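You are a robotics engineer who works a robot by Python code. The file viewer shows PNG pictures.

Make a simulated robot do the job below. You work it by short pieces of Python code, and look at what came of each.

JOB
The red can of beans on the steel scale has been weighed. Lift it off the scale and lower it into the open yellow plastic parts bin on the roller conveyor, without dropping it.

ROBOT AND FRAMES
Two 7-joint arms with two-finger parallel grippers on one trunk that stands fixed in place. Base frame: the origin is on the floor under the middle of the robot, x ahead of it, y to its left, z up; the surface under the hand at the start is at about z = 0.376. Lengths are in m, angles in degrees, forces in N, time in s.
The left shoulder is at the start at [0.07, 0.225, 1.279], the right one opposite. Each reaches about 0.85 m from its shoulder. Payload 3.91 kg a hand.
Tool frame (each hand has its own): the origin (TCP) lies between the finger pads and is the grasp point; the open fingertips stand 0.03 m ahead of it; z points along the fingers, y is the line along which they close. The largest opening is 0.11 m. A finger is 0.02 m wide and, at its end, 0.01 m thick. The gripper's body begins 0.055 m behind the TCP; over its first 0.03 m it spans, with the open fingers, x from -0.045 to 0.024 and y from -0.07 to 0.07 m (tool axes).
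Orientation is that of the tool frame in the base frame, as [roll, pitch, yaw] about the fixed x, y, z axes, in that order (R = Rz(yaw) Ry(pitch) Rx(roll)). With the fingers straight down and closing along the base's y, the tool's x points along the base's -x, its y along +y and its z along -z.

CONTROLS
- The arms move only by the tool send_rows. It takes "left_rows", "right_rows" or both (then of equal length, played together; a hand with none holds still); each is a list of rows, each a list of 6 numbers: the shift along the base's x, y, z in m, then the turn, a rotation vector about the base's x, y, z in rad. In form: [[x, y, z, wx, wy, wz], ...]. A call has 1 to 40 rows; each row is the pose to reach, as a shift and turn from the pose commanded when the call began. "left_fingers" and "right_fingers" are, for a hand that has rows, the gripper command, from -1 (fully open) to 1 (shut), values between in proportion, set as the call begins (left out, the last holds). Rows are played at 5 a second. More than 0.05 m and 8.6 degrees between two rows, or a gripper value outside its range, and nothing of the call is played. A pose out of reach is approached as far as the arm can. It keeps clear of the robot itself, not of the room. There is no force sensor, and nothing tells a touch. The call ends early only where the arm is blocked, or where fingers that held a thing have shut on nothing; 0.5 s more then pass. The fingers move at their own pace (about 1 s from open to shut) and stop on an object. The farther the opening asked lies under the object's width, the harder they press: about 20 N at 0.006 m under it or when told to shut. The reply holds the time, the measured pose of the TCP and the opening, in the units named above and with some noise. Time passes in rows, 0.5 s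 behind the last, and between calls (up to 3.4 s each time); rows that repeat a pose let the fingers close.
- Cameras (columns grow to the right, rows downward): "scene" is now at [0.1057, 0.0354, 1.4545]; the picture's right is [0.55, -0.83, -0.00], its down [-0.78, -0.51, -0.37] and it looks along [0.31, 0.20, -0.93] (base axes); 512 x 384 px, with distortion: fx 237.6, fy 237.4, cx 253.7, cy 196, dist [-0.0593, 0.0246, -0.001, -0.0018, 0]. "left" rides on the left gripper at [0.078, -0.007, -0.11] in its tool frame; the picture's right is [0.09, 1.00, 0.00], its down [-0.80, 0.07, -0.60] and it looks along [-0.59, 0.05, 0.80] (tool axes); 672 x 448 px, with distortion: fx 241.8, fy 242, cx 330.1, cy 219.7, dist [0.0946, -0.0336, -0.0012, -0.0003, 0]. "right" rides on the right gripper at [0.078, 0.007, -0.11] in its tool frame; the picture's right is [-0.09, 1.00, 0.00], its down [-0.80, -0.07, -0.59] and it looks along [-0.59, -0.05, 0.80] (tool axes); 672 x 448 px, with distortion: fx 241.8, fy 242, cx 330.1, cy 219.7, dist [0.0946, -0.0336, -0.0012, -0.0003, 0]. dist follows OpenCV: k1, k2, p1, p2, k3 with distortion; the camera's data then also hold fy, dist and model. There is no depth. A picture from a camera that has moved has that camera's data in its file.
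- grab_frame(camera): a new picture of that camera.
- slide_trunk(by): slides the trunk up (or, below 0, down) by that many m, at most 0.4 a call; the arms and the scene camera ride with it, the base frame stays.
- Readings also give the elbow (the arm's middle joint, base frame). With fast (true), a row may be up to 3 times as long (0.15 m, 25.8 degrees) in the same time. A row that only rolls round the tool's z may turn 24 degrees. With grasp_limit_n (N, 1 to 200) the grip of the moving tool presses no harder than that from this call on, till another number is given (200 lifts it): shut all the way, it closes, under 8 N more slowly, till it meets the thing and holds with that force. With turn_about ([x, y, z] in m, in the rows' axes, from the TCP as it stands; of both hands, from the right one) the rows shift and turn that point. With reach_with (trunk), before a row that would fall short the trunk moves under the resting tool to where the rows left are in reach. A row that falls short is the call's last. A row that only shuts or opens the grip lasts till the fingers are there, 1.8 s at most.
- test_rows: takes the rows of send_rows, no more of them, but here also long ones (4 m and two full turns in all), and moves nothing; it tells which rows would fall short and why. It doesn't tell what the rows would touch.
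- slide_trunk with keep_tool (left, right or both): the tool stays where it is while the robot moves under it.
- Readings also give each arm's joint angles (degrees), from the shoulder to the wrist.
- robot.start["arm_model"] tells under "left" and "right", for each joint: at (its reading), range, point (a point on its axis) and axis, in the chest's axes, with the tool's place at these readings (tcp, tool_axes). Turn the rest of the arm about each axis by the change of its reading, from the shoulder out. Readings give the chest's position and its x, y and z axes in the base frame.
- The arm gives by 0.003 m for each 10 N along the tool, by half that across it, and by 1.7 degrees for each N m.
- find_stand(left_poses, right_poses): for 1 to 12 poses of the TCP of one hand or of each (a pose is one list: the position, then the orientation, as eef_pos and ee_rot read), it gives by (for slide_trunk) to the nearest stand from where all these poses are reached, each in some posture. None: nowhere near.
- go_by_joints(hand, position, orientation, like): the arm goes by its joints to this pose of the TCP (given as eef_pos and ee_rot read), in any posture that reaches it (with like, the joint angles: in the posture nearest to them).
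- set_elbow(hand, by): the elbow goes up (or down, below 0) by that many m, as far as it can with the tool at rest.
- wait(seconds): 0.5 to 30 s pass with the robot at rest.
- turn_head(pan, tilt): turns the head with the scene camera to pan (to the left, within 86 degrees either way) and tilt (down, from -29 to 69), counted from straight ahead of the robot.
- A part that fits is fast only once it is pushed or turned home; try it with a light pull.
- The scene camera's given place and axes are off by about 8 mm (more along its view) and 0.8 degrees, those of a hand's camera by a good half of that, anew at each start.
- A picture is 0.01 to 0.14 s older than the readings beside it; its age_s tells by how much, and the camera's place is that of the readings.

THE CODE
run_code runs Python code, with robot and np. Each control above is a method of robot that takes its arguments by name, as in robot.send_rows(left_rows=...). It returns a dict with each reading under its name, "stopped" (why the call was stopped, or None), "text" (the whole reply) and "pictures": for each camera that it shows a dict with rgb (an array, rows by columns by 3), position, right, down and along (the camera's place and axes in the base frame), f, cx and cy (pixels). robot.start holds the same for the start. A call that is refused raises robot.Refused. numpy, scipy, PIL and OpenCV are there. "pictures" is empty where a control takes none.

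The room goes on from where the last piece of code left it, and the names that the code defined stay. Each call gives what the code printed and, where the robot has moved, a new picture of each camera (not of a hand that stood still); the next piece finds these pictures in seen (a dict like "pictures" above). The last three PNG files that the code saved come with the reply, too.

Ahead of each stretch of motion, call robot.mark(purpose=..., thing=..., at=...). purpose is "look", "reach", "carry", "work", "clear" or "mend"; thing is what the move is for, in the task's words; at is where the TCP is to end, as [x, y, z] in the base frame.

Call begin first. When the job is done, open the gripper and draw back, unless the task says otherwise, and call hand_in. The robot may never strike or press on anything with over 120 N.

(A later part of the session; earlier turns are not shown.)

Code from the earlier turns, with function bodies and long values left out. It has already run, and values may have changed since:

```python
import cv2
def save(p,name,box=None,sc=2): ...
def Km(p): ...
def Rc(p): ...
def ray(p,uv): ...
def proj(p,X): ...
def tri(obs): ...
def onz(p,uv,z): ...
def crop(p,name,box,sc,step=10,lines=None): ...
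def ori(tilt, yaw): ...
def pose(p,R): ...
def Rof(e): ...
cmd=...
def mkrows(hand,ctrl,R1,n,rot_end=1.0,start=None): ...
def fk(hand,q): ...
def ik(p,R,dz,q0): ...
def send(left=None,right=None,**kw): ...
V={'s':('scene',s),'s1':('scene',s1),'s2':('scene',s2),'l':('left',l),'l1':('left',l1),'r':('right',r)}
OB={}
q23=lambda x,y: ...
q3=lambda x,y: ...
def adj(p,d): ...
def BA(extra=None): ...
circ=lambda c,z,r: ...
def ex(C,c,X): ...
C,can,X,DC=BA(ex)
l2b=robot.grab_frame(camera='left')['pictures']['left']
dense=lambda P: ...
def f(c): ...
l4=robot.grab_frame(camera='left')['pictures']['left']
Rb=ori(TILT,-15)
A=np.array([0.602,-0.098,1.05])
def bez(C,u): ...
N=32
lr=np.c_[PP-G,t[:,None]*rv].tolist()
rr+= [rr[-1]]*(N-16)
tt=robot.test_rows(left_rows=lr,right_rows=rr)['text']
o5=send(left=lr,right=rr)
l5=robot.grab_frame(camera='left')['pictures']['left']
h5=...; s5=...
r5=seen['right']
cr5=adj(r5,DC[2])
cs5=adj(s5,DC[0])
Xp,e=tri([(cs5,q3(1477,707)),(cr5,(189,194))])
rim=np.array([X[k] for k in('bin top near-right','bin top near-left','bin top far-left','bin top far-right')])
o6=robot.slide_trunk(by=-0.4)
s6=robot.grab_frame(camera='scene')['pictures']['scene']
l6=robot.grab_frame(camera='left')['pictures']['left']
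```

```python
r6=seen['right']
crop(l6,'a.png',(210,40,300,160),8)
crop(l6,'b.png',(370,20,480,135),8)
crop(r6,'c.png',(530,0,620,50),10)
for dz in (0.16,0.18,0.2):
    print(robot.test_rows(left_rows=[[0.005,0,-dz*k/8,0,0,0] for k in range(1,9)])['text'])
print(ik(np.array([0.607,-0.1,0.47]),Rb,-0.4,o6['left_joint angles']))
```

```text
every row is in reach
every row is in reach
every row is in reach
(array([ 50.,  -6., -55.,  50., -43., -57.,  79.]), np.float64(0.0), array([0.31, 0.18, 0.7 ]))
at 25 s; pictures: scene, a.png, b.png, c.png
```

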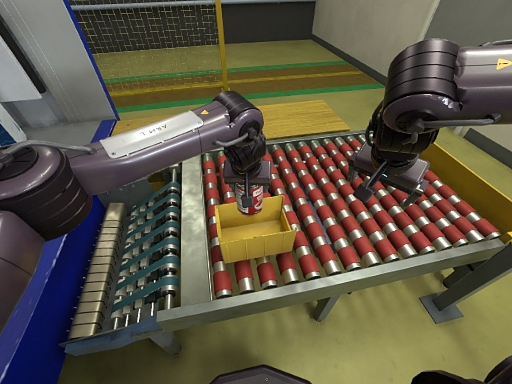

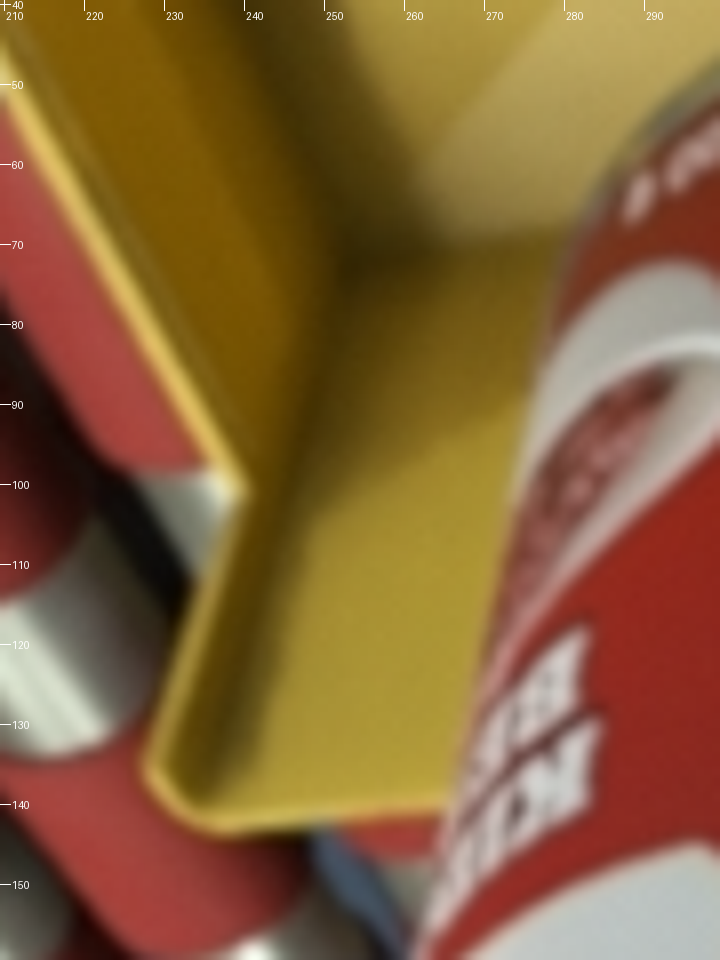

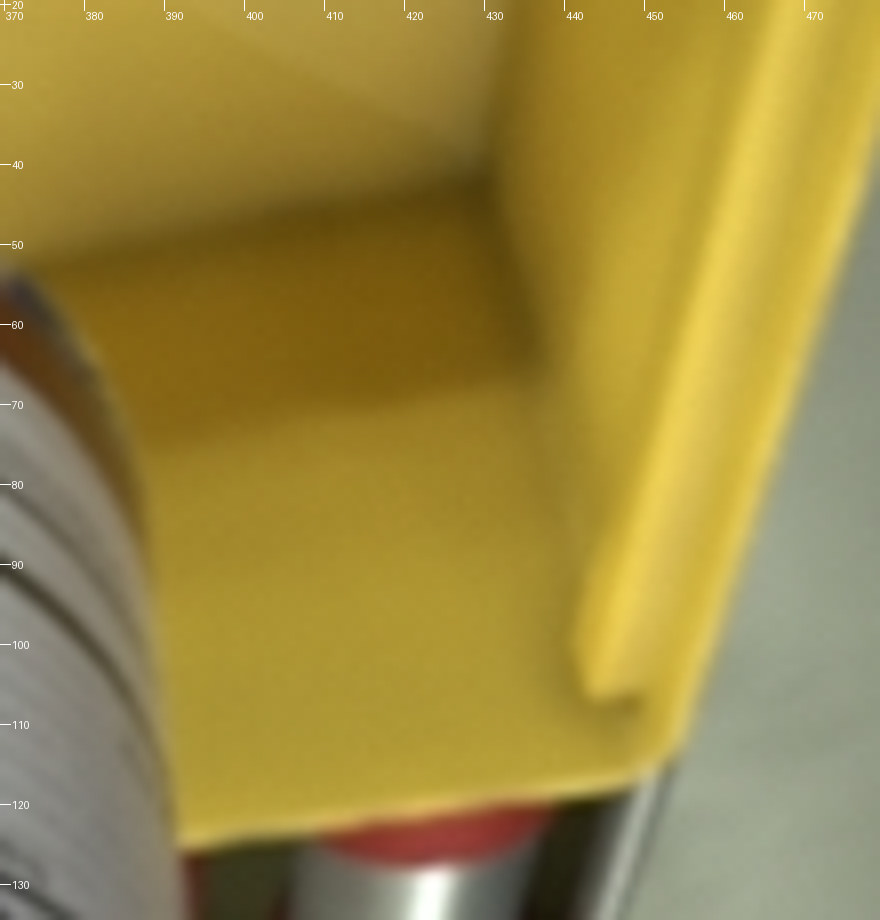

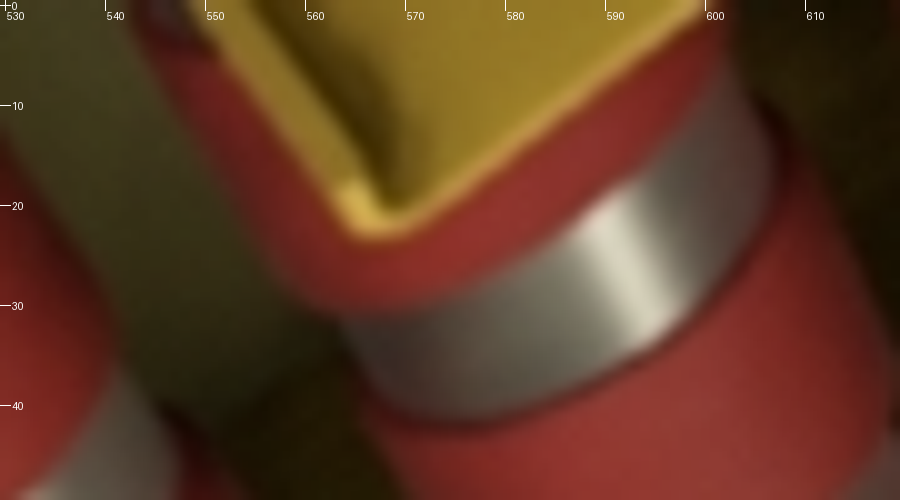

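```python
V.update({'s5':('scene',s5),'s6':('scene',s6),'l5':('left',l5),'l6':('left',l6),'r6':('right',r6),'l2':('left',l2b),'r5':('right',r5)})
OB['bin top near-left']+=[('s5',(230.7,297.3)),('s6',(219.5,242.7))]
OB['bin top far-left']+=[('s5',(226.5,265.3)),('s6',(215.3,205.5)),('l6',(451,115.3))]
OB['bin top near-right']+=[('s5',(284.6,286.3)),('s6',(295.8,229))]
OB['bin top far-right']+=[('s5',(275.6,256.3)),('s6',(282.7,195.3)),('l6',(233,141.5)),('r6',(568,22))]
OB['bin bot near-left']+=[('s5',(233,307.7)),('s6',(224.3,263.3))]
OB['bin floor far right']+=[('s5',(271,270.2)),('s6',(277.7,219.2)),('l6',(266,70))]
OB['lip far']+=[('l6',(239.5,100.5))]
OB['bin floor far left']=[('l6',(431,42)),('s6',(220.3,228.2)),('s5',(229.7,277.8))]
OB['white block']+=[('l5',(443.7,113.3)),('l6',(471,213))]
OB['knot']+=[('l5',(496,144)),('l6',(533.5,241.5))]
OB['plate far right']+=[('l5',(403,129.5)),('s5',q3(635,618))]
OB['plate near right']+=[('s5',q3(674,1012)),('s6',q3(636,901))]
OB['plate near left']+=[('s5',q3(610,1026)),('s6',q3(543,919))]
OB['scale far right']+=[('l2',(80.3,142.7))]
OB['scale near left']+=[('l2',(620,144.5))]
OB['red tab']+=[('s5',q3(1084,536)),('l5',(159.5,162.5)),('r5',(374,173))]
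C,can,X,DC=BA(ex)
# line where the floor meets the far wall, from planes of sight
for v,uvs in {'l6':[(390,49.5),(410,45.7),(274,68.5)],'s6':[(230,226.6),(250,223.5),(270,220.4)],'s5':[(240,276),(260,272.3)],'r':[(300,163.7),(330,161)]}.items():
    for uv in uvs: print(v,uv,[onz(C[v],uv,z)[:2].round(4) for z in (0.38,0.39,0.40)])
```

```text
rms 0.5682598074729549 
cams [[ 0.0008  0.0018 -0.0032  0.0049  0.0112 -0.0007]
 [ 0.0016  0.0032  0.0043  0.0028  0.0015  0.0034]
 [-0.0007 -0.0054 -0.004   0.0002 -0.0022 -0.0017]] 
can [0.3609 0.7445 0.8983 1.0073 0.0377] [0.0011 0.0012 0.0017 0.0014 0.0004]
scale far right [0.5478 0.6263 0.8974] [0.0017 0.0011 0.0016]
scale far left [0.552  0.9203 0.8987] [0.0023 0.0026 0.002 ]
bin top near-left [0.5267 0.0048 0.5129] [0.002  0.0015 0.003 ]
bin top far-left [0.6722 0.0032 0.5133] [0.0021 0.0013 0.0024]
bin top near-right [ 0.5271 -0.2237  0.513 ] [0.0021 0.0019 0.003 ]
bin top far-right [ 0.6715 -0.2259  0.513 ] [0.0023 0.0016 0.0025]
bin bot near-left [0.5258 0.002  0.3978] [0.0025 0.0017 0.0056]
bin floor far right [ 0.6668 -0.2034  0.3948] [0.0036 0.0029 0.0063]
lip far [ 0.6626 -0.2249  0.4556] [0.0035 0.0031 0.0054]
white block [1.1403 0.1874 0.3683] [0.005  0.0025 0.0042]
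far rail end [1.2135 0.2607 0.3766] [0.0116 0.0032 0.0118]
near rail end [0.4163 0.2096 0.3947] [0.002  0.0018 0.0078]
box bottom corner [0.6049 0.6608 0.4127] [0.0036 0.0046 0.0087]
plate far right [1.1714 0.05   0.3839] [0.0079 0.0024 0.0084]
plate near right [0.4226 0.0538 0.3801] [0.0021 0.0016 0.0059]
plate near left [0.4226 0.1438 0.3788] [0.002  0.0015 0.0056]
red tab [ 1.1886 -0.9843  0.4062] [0.0101 0.0118 0.0096]
scale near left [0.2321 0.9215 0.8985] [0.0012 0.0027 0.0019]
scale near right [0.2291 0.6266 0.8983] [0.0022 0.0029 0.002 ]
knot [1.2888 0.3911 0.3969] [0.004  0.0027 0.003 ]
red box c [1.2054 1.0713 0.4024] [0.0104 0.0086 0.009 ]
box spot [0.3528 0.657  0.7211] [0.0016 0.0031 0.0055]
bin floor far left [6.682e-01 2.000e-04 3.968e-01] [0.0056 0.0024 0.0099]
l6 (390, 49.5) [array([ 0.6767, -0.0438]), array([ 0.6713, -0.0447]), array([ 0.6658, -0.0456])]
l6 (410, 45.7) [array([ 0.6769, -0.02  ]), array([ 0.6714, -0.0216]), array([ 0.6659, -0.0232])]
l6 (274, 68.5) [array([ 0.6747, -0.1971]), array([ 0.6693, -0.1935]), array([ 0.6639, -0.1899])]
s6 (230, 226.6) [array([ 0.6796, -0.0354]), array([ 0.6719, -0.0352]), array([ 0.6642, -0.035 ])]
s6 (250, 223.5) [array([ 0.6784, -0.1106]), array([ 0.6707, -0.1093]), array([ 0.6631, -0.108 ])]
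s6 (270, 220.4) [array([ 0.677 , -0.1873]), array([ 0.6694, -0.185 ]), array([ 0.6617, -0.1826])]
s5 (240, 276) [array([ 0.6758, -0.0522]), array([ 0.671 , -0.0519]), array([ 0.6661, -0.0516])]
s5 (260, 272.3) [array([ 0.6746, -0.1528]), array([ 0.6698, -0.1516]), array([ 0.665 , -0.1504])]
r (300, 163.7) [array([ 0.6734, -0.1506]), array([ 0.6692, -0.1489]), array([ 0.665 , -0.1473])]
r (330, 161) [array([ 0.6725, -0.0315]), array([ 0.6683, -0.0311]), array([ 0.664 , -0.0308])]
at 25 s; pictures: none, as the robot has not moved
```

```python
B=np.array([0.604,-0.104,0.480])
robot.mark(purpose='carry',thing='red can of beans',at=B.tolist())
o7=send(left=mkrows('left',[B+[0,0,0.09],B+[0,0,0.03],B],Rb,18))
def look():
    s_=robot.grab_frame(camera='scene')['pictures']['scene'];l_=robot.grab_frame(camera='left')['pictures']['left']
    rim=np.array([X[k] for k in('bin top near-right','bin top near-left','bin top far-left','bin top far-right')])
    fl=np.array([X['bin floor far left'],X['bin floor far right']])
    crop(adj(s_,DC[0]),'a.png',(190,170,330,280),8,10,[rim])
    crop(adj(l_,DC[1]),'b.png',(0,0,672,300),2,50,[dense(rim[2:]),dense(fl)])
    return s_,l_
s7,l7=look()
def shift(p,q,box=(335,50,395,190)):
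    g=lambda p:cv2.cvtColor(np.asarray(p['rgb']).astype(np.uint8),cv2.COLOR_RGB2GRAY)
    P=np.float32([[[345,58]],[[355,90]],[[358,135]],[[352,170]],[[380,185]],[[297,152]],[[272,180]]])
    Q,st,_=cv2.calcOpticalFlowPyrLK(g(p),g(q),P,None,winSize=(15,15),maxLevel=1)
    return (Q-P)[:,0].round(1).tolist()
print(np.round(shift(l4,l6),1).tolist());print(np.round(shift(l6,l7),1).tolist())
```

```text
left max step 0.0155 0.0
None
clock: 29.9
left_eef_pos: [0.6023, -0.1049, 0.4819]
left_ee_rot: [179.5, 25.2, 165.0]
left_grip_width: 0.0749
left_joint angles: [78.3, -8.4, -105.1, 50.1, -54.0, -18.4, 131.9]
left_elbow: [0.3552, 0.1613, 0.8149]
right_eef_pos: [0.4373, -0.3488, 0.7507]
right_ee_rot: [-180.0, 27.2, 128.4]
right_grip_width: 0.1099
right_joint angles: [156.3, 51.9, -144.9, 125.4, -82.1, 4.8, -161.7]
right_elbow: [0.1621, -0.4533, 1.0523]
left joints allow a turn about the tool's z of: [120.0, -130.0]
trunk travel left (down, up): [-0.374, 0.566]
chest position: [0.0052, -0.0013, 0.8788]
chest axes: [[1.0, 0.0, -0.0047], [0.0, 1.0, 0.002], [0.0047, -0.002, 1.0]]
head pan, tilt: [-12.1, 45.1]
cmd [ 0.604 -0.104  0.48 ] [-180.   25.  165.]
[[1.0, 1.7], [49.2, 95.8], [0.1, -0.1], [-0.3, -0.3], [-88.1, -61.0], [-2.2, 2.5], [3.5, 4.6]]
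[[-77.5, -66.2], [8.7, -16.8], [-35.2, 10.5], [-5.3, -23.1], [-53.8, -53.6], [-165.0, 183.1], [37.4, -45.3]]
at 30 s; pictures: scene, left, a.png, b.png
```

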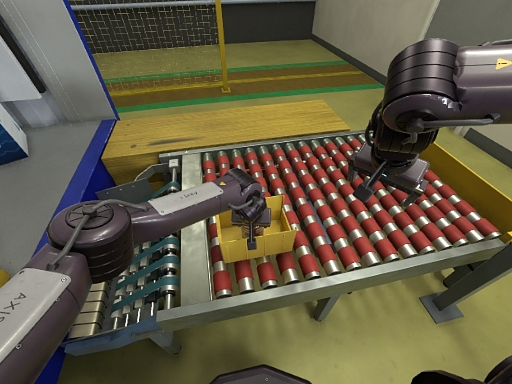

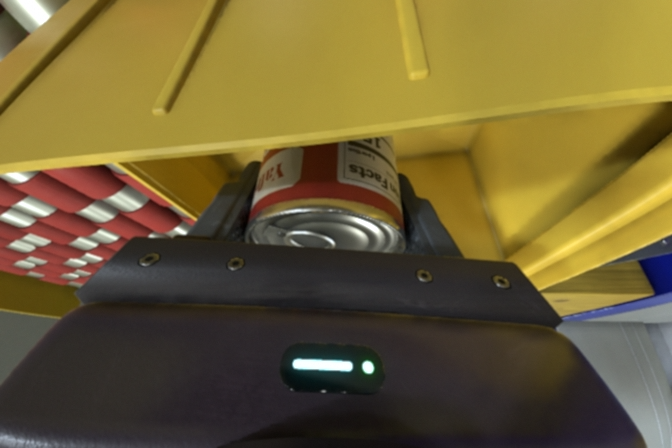

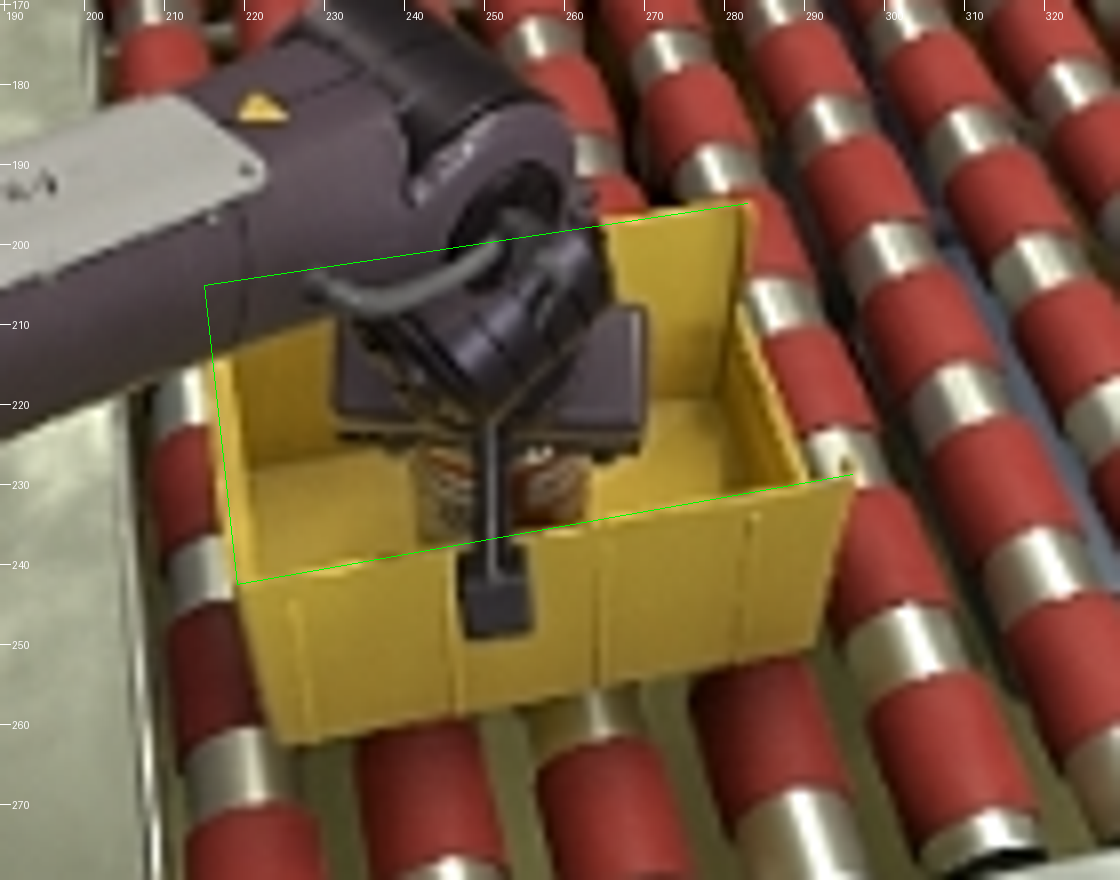

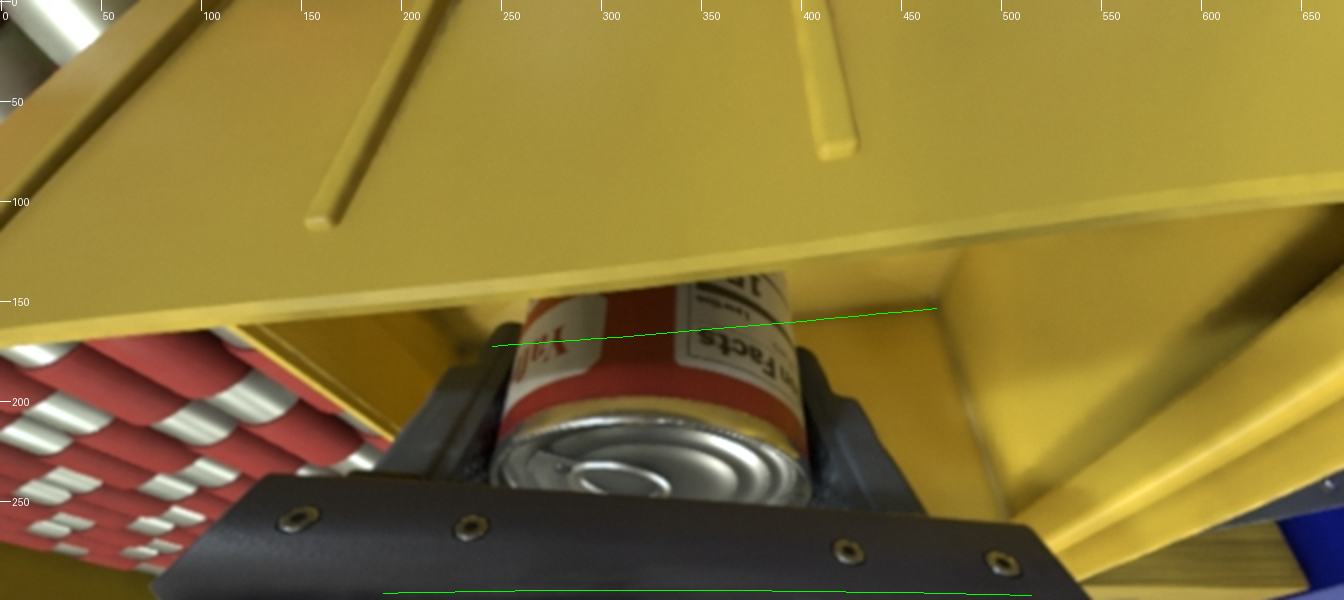

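```python
crop(l7,'a.png',(385,115,500,185),9)
c7=adj(l7,DC[1])
for uv in[(469,151),(440,154),(410,157.3)]:
    print(uv,[onz(c7,uv,z)[:2].round(4) for z in (0.385,0.39,0.395,0.40)])
print(tri([(c7,(469,151)),(C['l6'],(431,42))]))
def tm(p,q,box):
    g=lambda p:cv2.cvtColor(np.asarray(p['rgb']).astype(np.uint8),cv2.COLOR_RGB2GRAY)
    a_=cv2.resize(g(p)[box[1]:box[3],box[0]:box[2]],None,fx=4,fy=4,interpolation=cv2.INTER_CUBIC)
    b_=cv2.resize(g(q)[box[1]-15:box[3]+15,box[0]-15:box[2]+15],None,fx=4,fy=4,interpolation=cv2.INTER_CUBIC)
    _,m,_,loc=cv2.minMaxLoc(cv2.matchTemplate(b_,a_,cv2.TM_CCOEFF_NORMED));return np.array(loc)/4-15,round(m,2)
bx=(340,162,385,186)
print(tm(l4,l6,bx),tm(l6,l7,bx))
```

```text
(469, 151) [array([0.6785, 0.0065]), array([0.6728, 0.0039]), array([0.6672, 0.0012]), array([ 0.6615, -0.0014])]
(440, 154) [array([ 0.6782, -0.0173]), array([ 0.6725, -0.0192]), array([ 0.6669, -0.0212]), array([ 0.6612, -0.0231])]
(410, 157.3) [array([ 0.6782, -0.0433]), array([ 0.6726, -0.0444]), array([ 0.6669, -0.0456]), array([ 0.6612, -0.0467])]
(array([0.6702, 0.0019, 0.3926]), [array([-0.9,  0.4]), array([ 0.6, -0.5])])
(array([ 0.  , -0.25]), 0.93) (array([0., 0.]), 0.67)
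at 30 s; pictures: a.png
```

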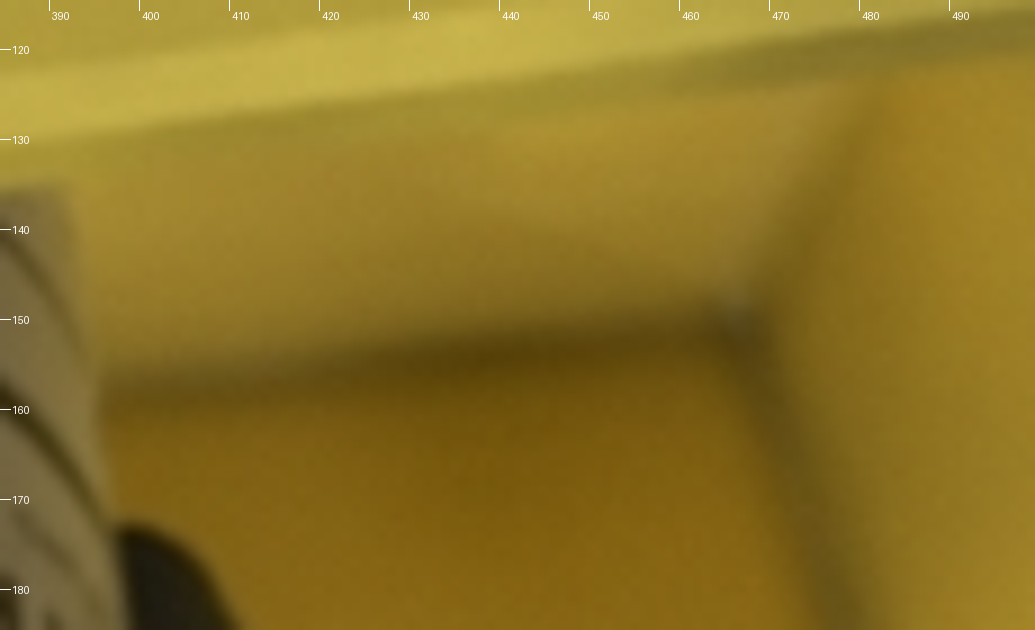

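```python
B2=B+[0,0,-0.0075]
robot.mark(purpose='carry',thing='red can of beans',at=B2.tolist())
o8=send(left=mkrows('left',[B2],Rb,4))
s8,l8=look()
print('can in hand',tm(l7,l8,bx),'rib',tm(l7,l8,(400,60,436,88)))
p_=tm(l7,l8,(400,60,436,88))[0]
def onx(p,uv,x):
    o,d=ray(p,uv);return o+d*(x-o[0])/d[0]
print('descent seen',onx(c7,np.array([418,76])+p_,0.524)-onx(c7,(418,76),0.524))
```

```text
left max step 0.0026 0.0
None
clock: 31.0
left_eef_pos: [0.6035, -0.1047, 0.4777]
left_ee_rot: [179.7, 25.0, 165.0]
left_grip_width: 0.075
left_joint angles: [77.6, -8.7, -105.2, 48.9, -53.4, -18.0, 131.1]
left_elbow: [0.3555, 0.1619, 0.8136]
right_eef_pos: [0.4373, -0.3485, 0.7509]
right_ee_rot: [179.9, 27.2, 128.4]
right_grip_width: 0.1099
right_joint angles: [156.2, 51.9, -144.9, 125.3, -82.0, 4.7, -161.7]
right_elbow: [0.1621, -0.4533, 1.0523]
left joints allow a turn about the tool's z of: [120.0, -130.0]
trunk travel left (down, up): [-0.374, 0.566]
chest position: [0.0031, -0.001, 0.8782]
chest axes: [[1.0, 0.0002, -0.0034], [-0.0002, 1.0, 0.0016], [0.0034, -0.0016, 1.0]]
head pan, tilt: [-12.1, 45.1]
cmd [ 0.604  -0.104   0.4725] [-180.   25.  165.]
can in hand (array([0., 0.]), 0.94) rib (array([-0.5 , 13.25]), 0.98)
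descent seen [ 0.         -0.00051005  0.0037864 ]
at 31 s; pictures: scene, left, a.png, b.png
```

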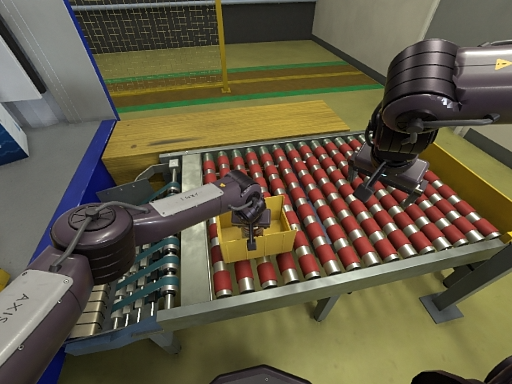

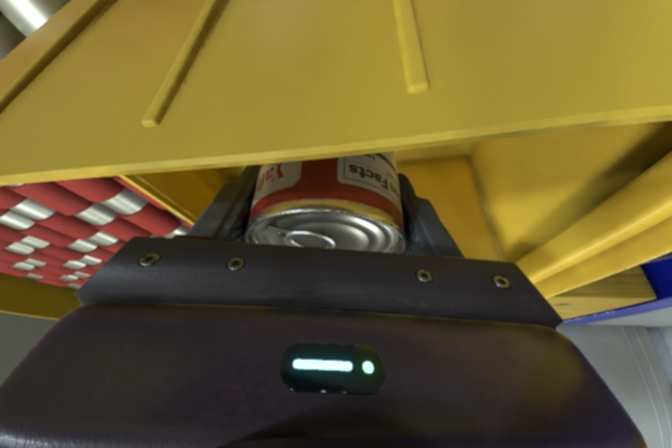

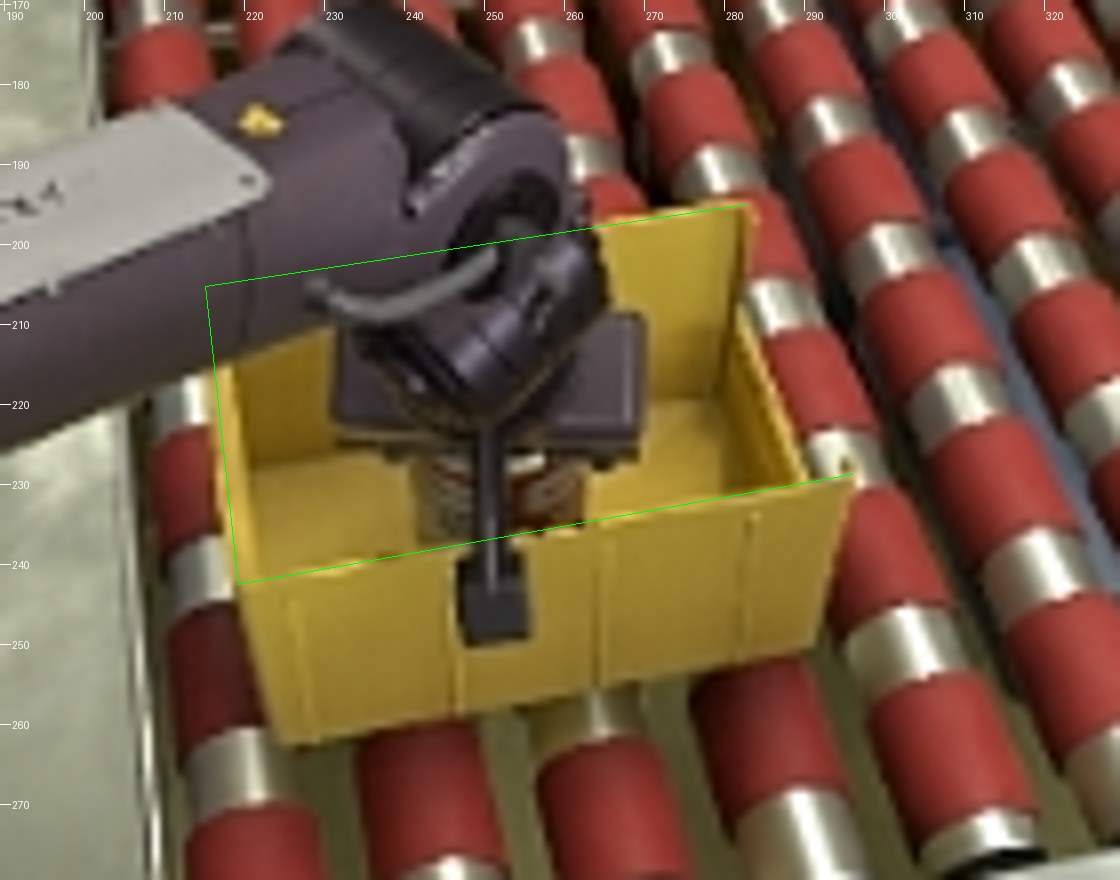

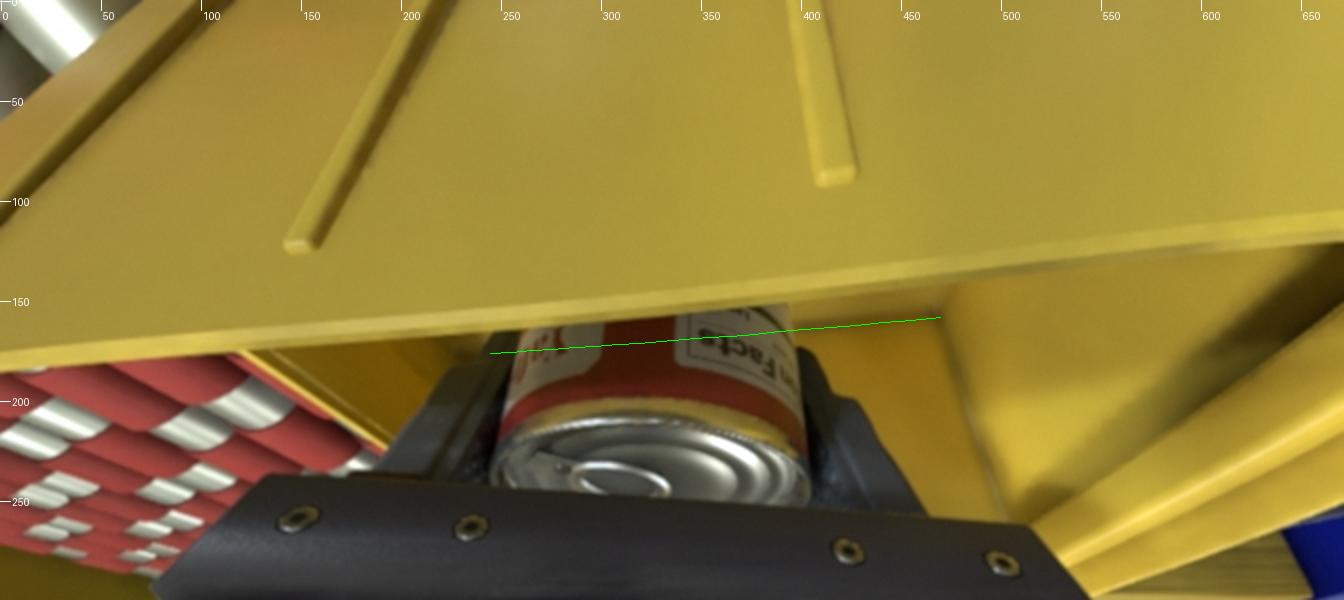

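```python
E=np.array([0.545,-0.085,0.70])
up=mkrows('left',[B2+[0,0,0.09],B2+[0,0,0.16],E],Rb,14)
print(robot.test_rows(left_rows=up)['text'])
robot.mark(purpose='clear',thing='red can of beans',at=E.tolist())
o9=send(left=[[0,0,0,0,0,0]],left_fingers=-1)
l9=robot.grab_frame(camera='left')['pictures']['left'];crop(l9,'c.png',(0,0,672,300),2,50)
assert o9['left_grip_width']>0.1
o10=send(left=up)
s10,l10=look()
```

```text
left max step 0.0245 0.0
every row is in reach
None
clock: 31.9
left_eef_pos: [0.6033, -0.1047, 0.4719]
left_ee_rot: [179.8, 25.0, 165.0]
left_grip_width: 0.1094
left_joint angles: [77.2, -8.9, -105.4, 48.4, -53.0, -18.0, 130.9]
left_elbow: [0.3574, 0.1574, 0.8099]
right_eef_pos: [0.4377, -0.3487, 0.7509]
right_ee_rot: [-180.0, 27.2, 128.4]
right_grip_width: 0.1099
right_joint angles: [156.3, 51.9, -144.9, 125.3, -82.1, 4.8, -161.7]
right_elbow: [0.1621, -0.4533, 1.0523]
left joints allow a turn about the tool's z of: [120.0, -130.0]
trunk travel left (down, up): [-0.374, 0.566]
chest position: [0.0045, -0.001, 0.8789]
chest axes: [[1.0, -0.0002, -0.004], [0.0002, 1.0, 0.0018], [0.004, -0.0018, 1.0]]
head pan, tilt: [-12.1, 45.1]
cmd [ 0.604  -0.104   0.4725] [-180.   25.  165.]
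None
clock: 35.1
left_eef_pos: [0.5433, -0.086, 0.7013]
left_ee_rot: [179.8, 25.0, 165.0]
left_grip_width: 0.1094
left_joint angles: [105.7, 2.6, -96.7, 81.7, -75.7, -6.5, 154.7]
left_elbow: [0.3615, 0.2186, 0.9581]
right_eef_pos: [0.4377, -0.3487, 0.7507]
right_ee_rot: [-180.0, 27.2, 128.4]
right_grip_width: 0.1099
right_joint angles: [156.2, 51.9, -144.9, 125.3, -82.0, 4.7, -161.8]
right_elbow: [0.1621, -0.4533, 1.0523]
left joints allow a turn about the tool's z of: [240.0, -20.0]
trunk travel left (down, up): [-0.374, 0.566]
chest position: [0.0044, -0.0009, 0.879]
chest axes: [[1.0, 0.0, -0.004], [0.0, 1.0, 0.0017], [0.004, -0.0017, 1.0]]
head pan, tilt: [-12.1, 45.1]
cmd [ 0.545 -0.085  0.7  ] [-180.   25.  165.]
at 35 s; pictures: scene, left, c.png, a.png, b.png
```

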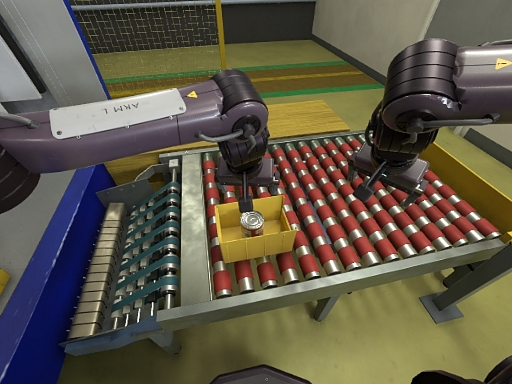

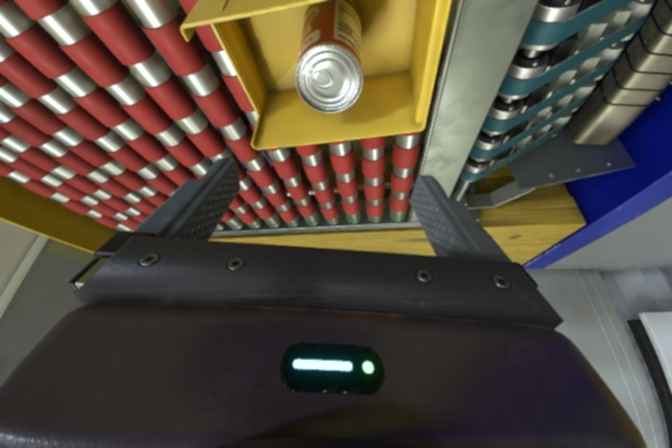

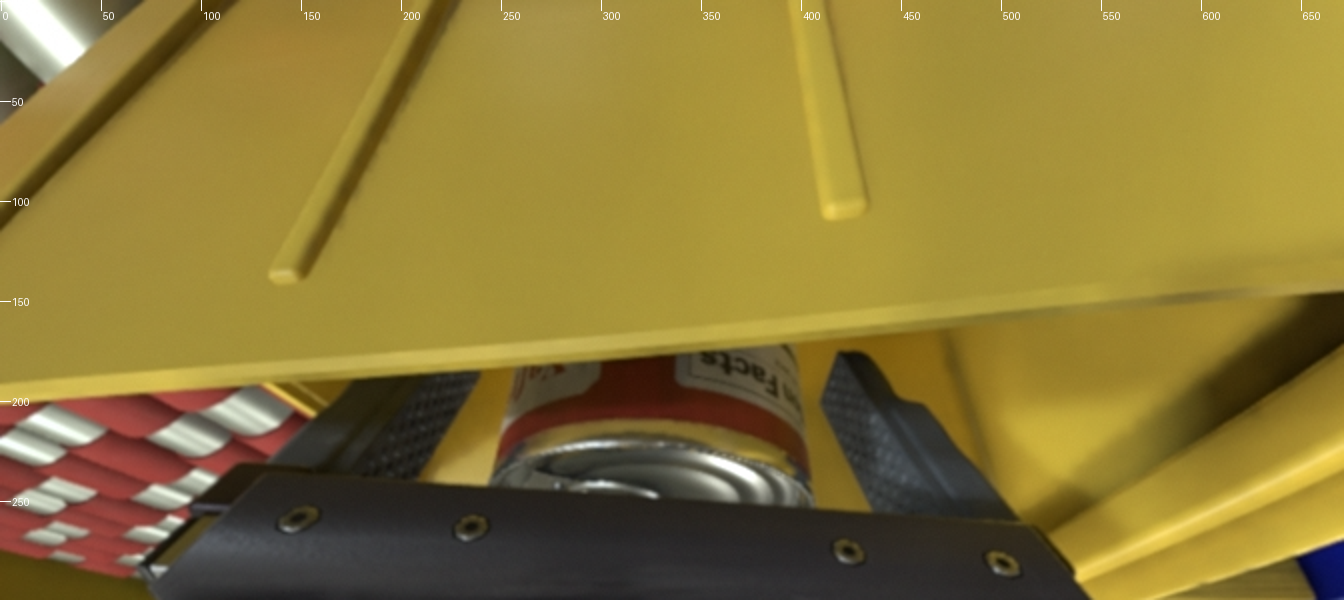

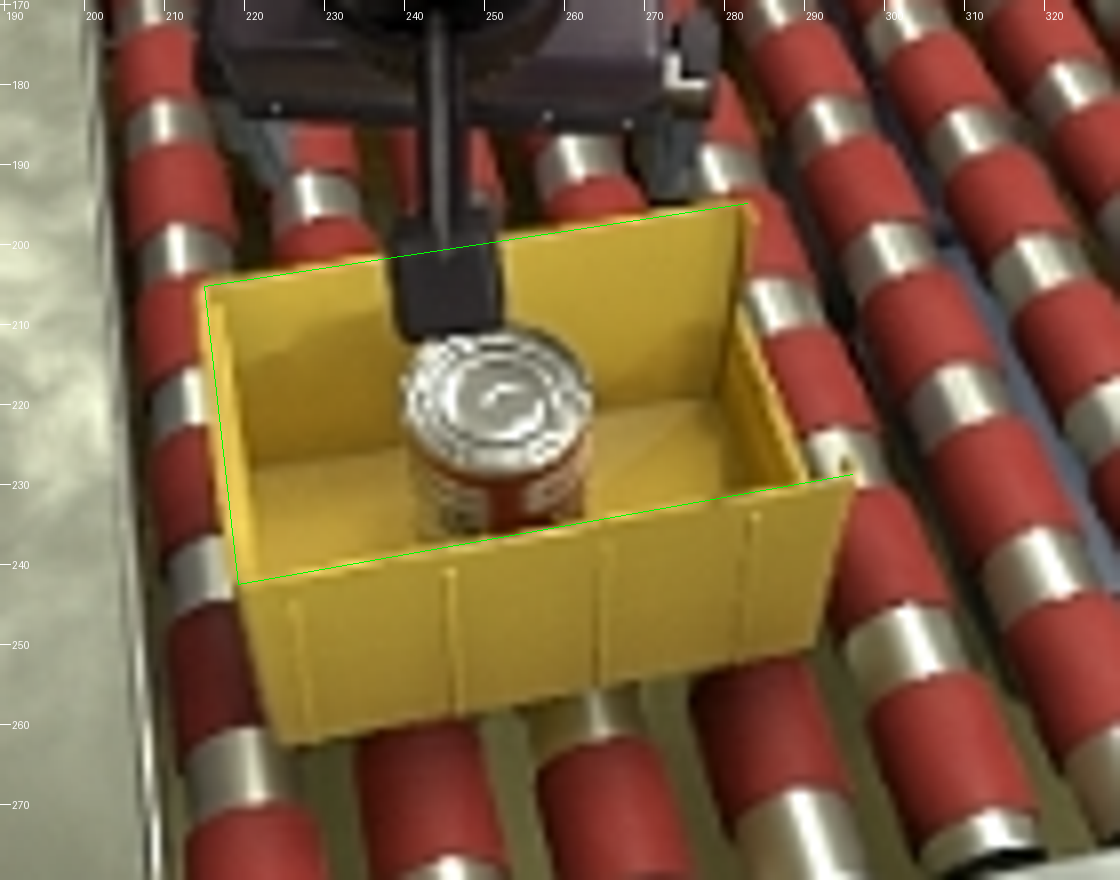

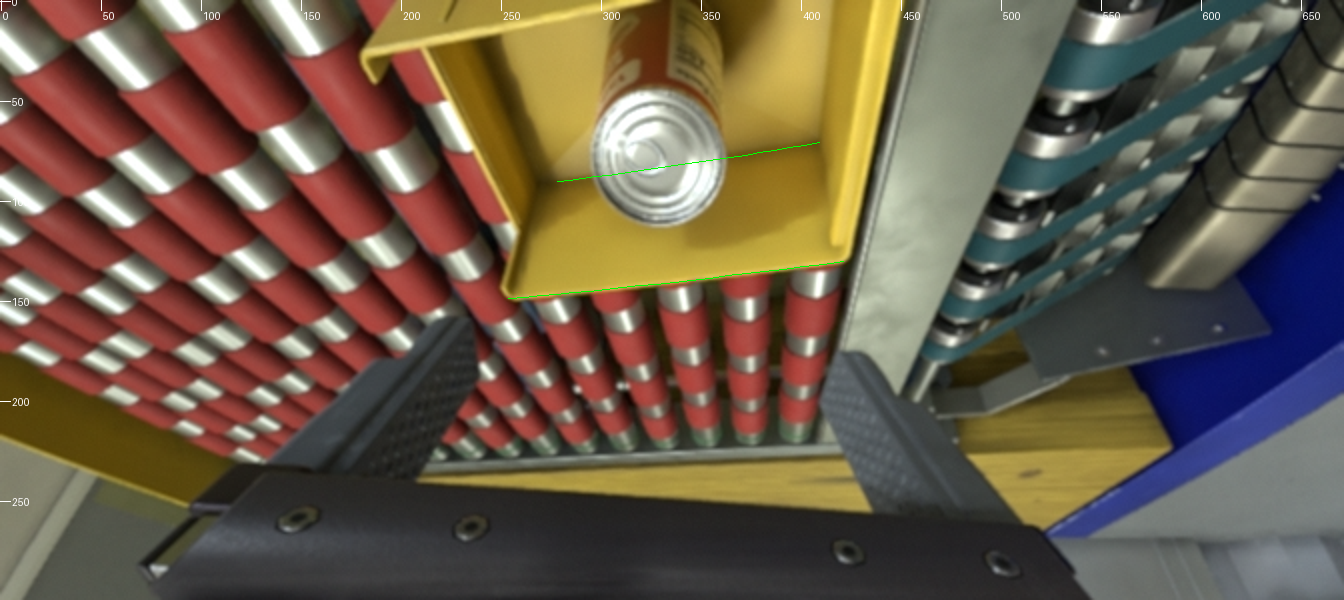

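Request:
hand_in()

```text
Handed in.
```

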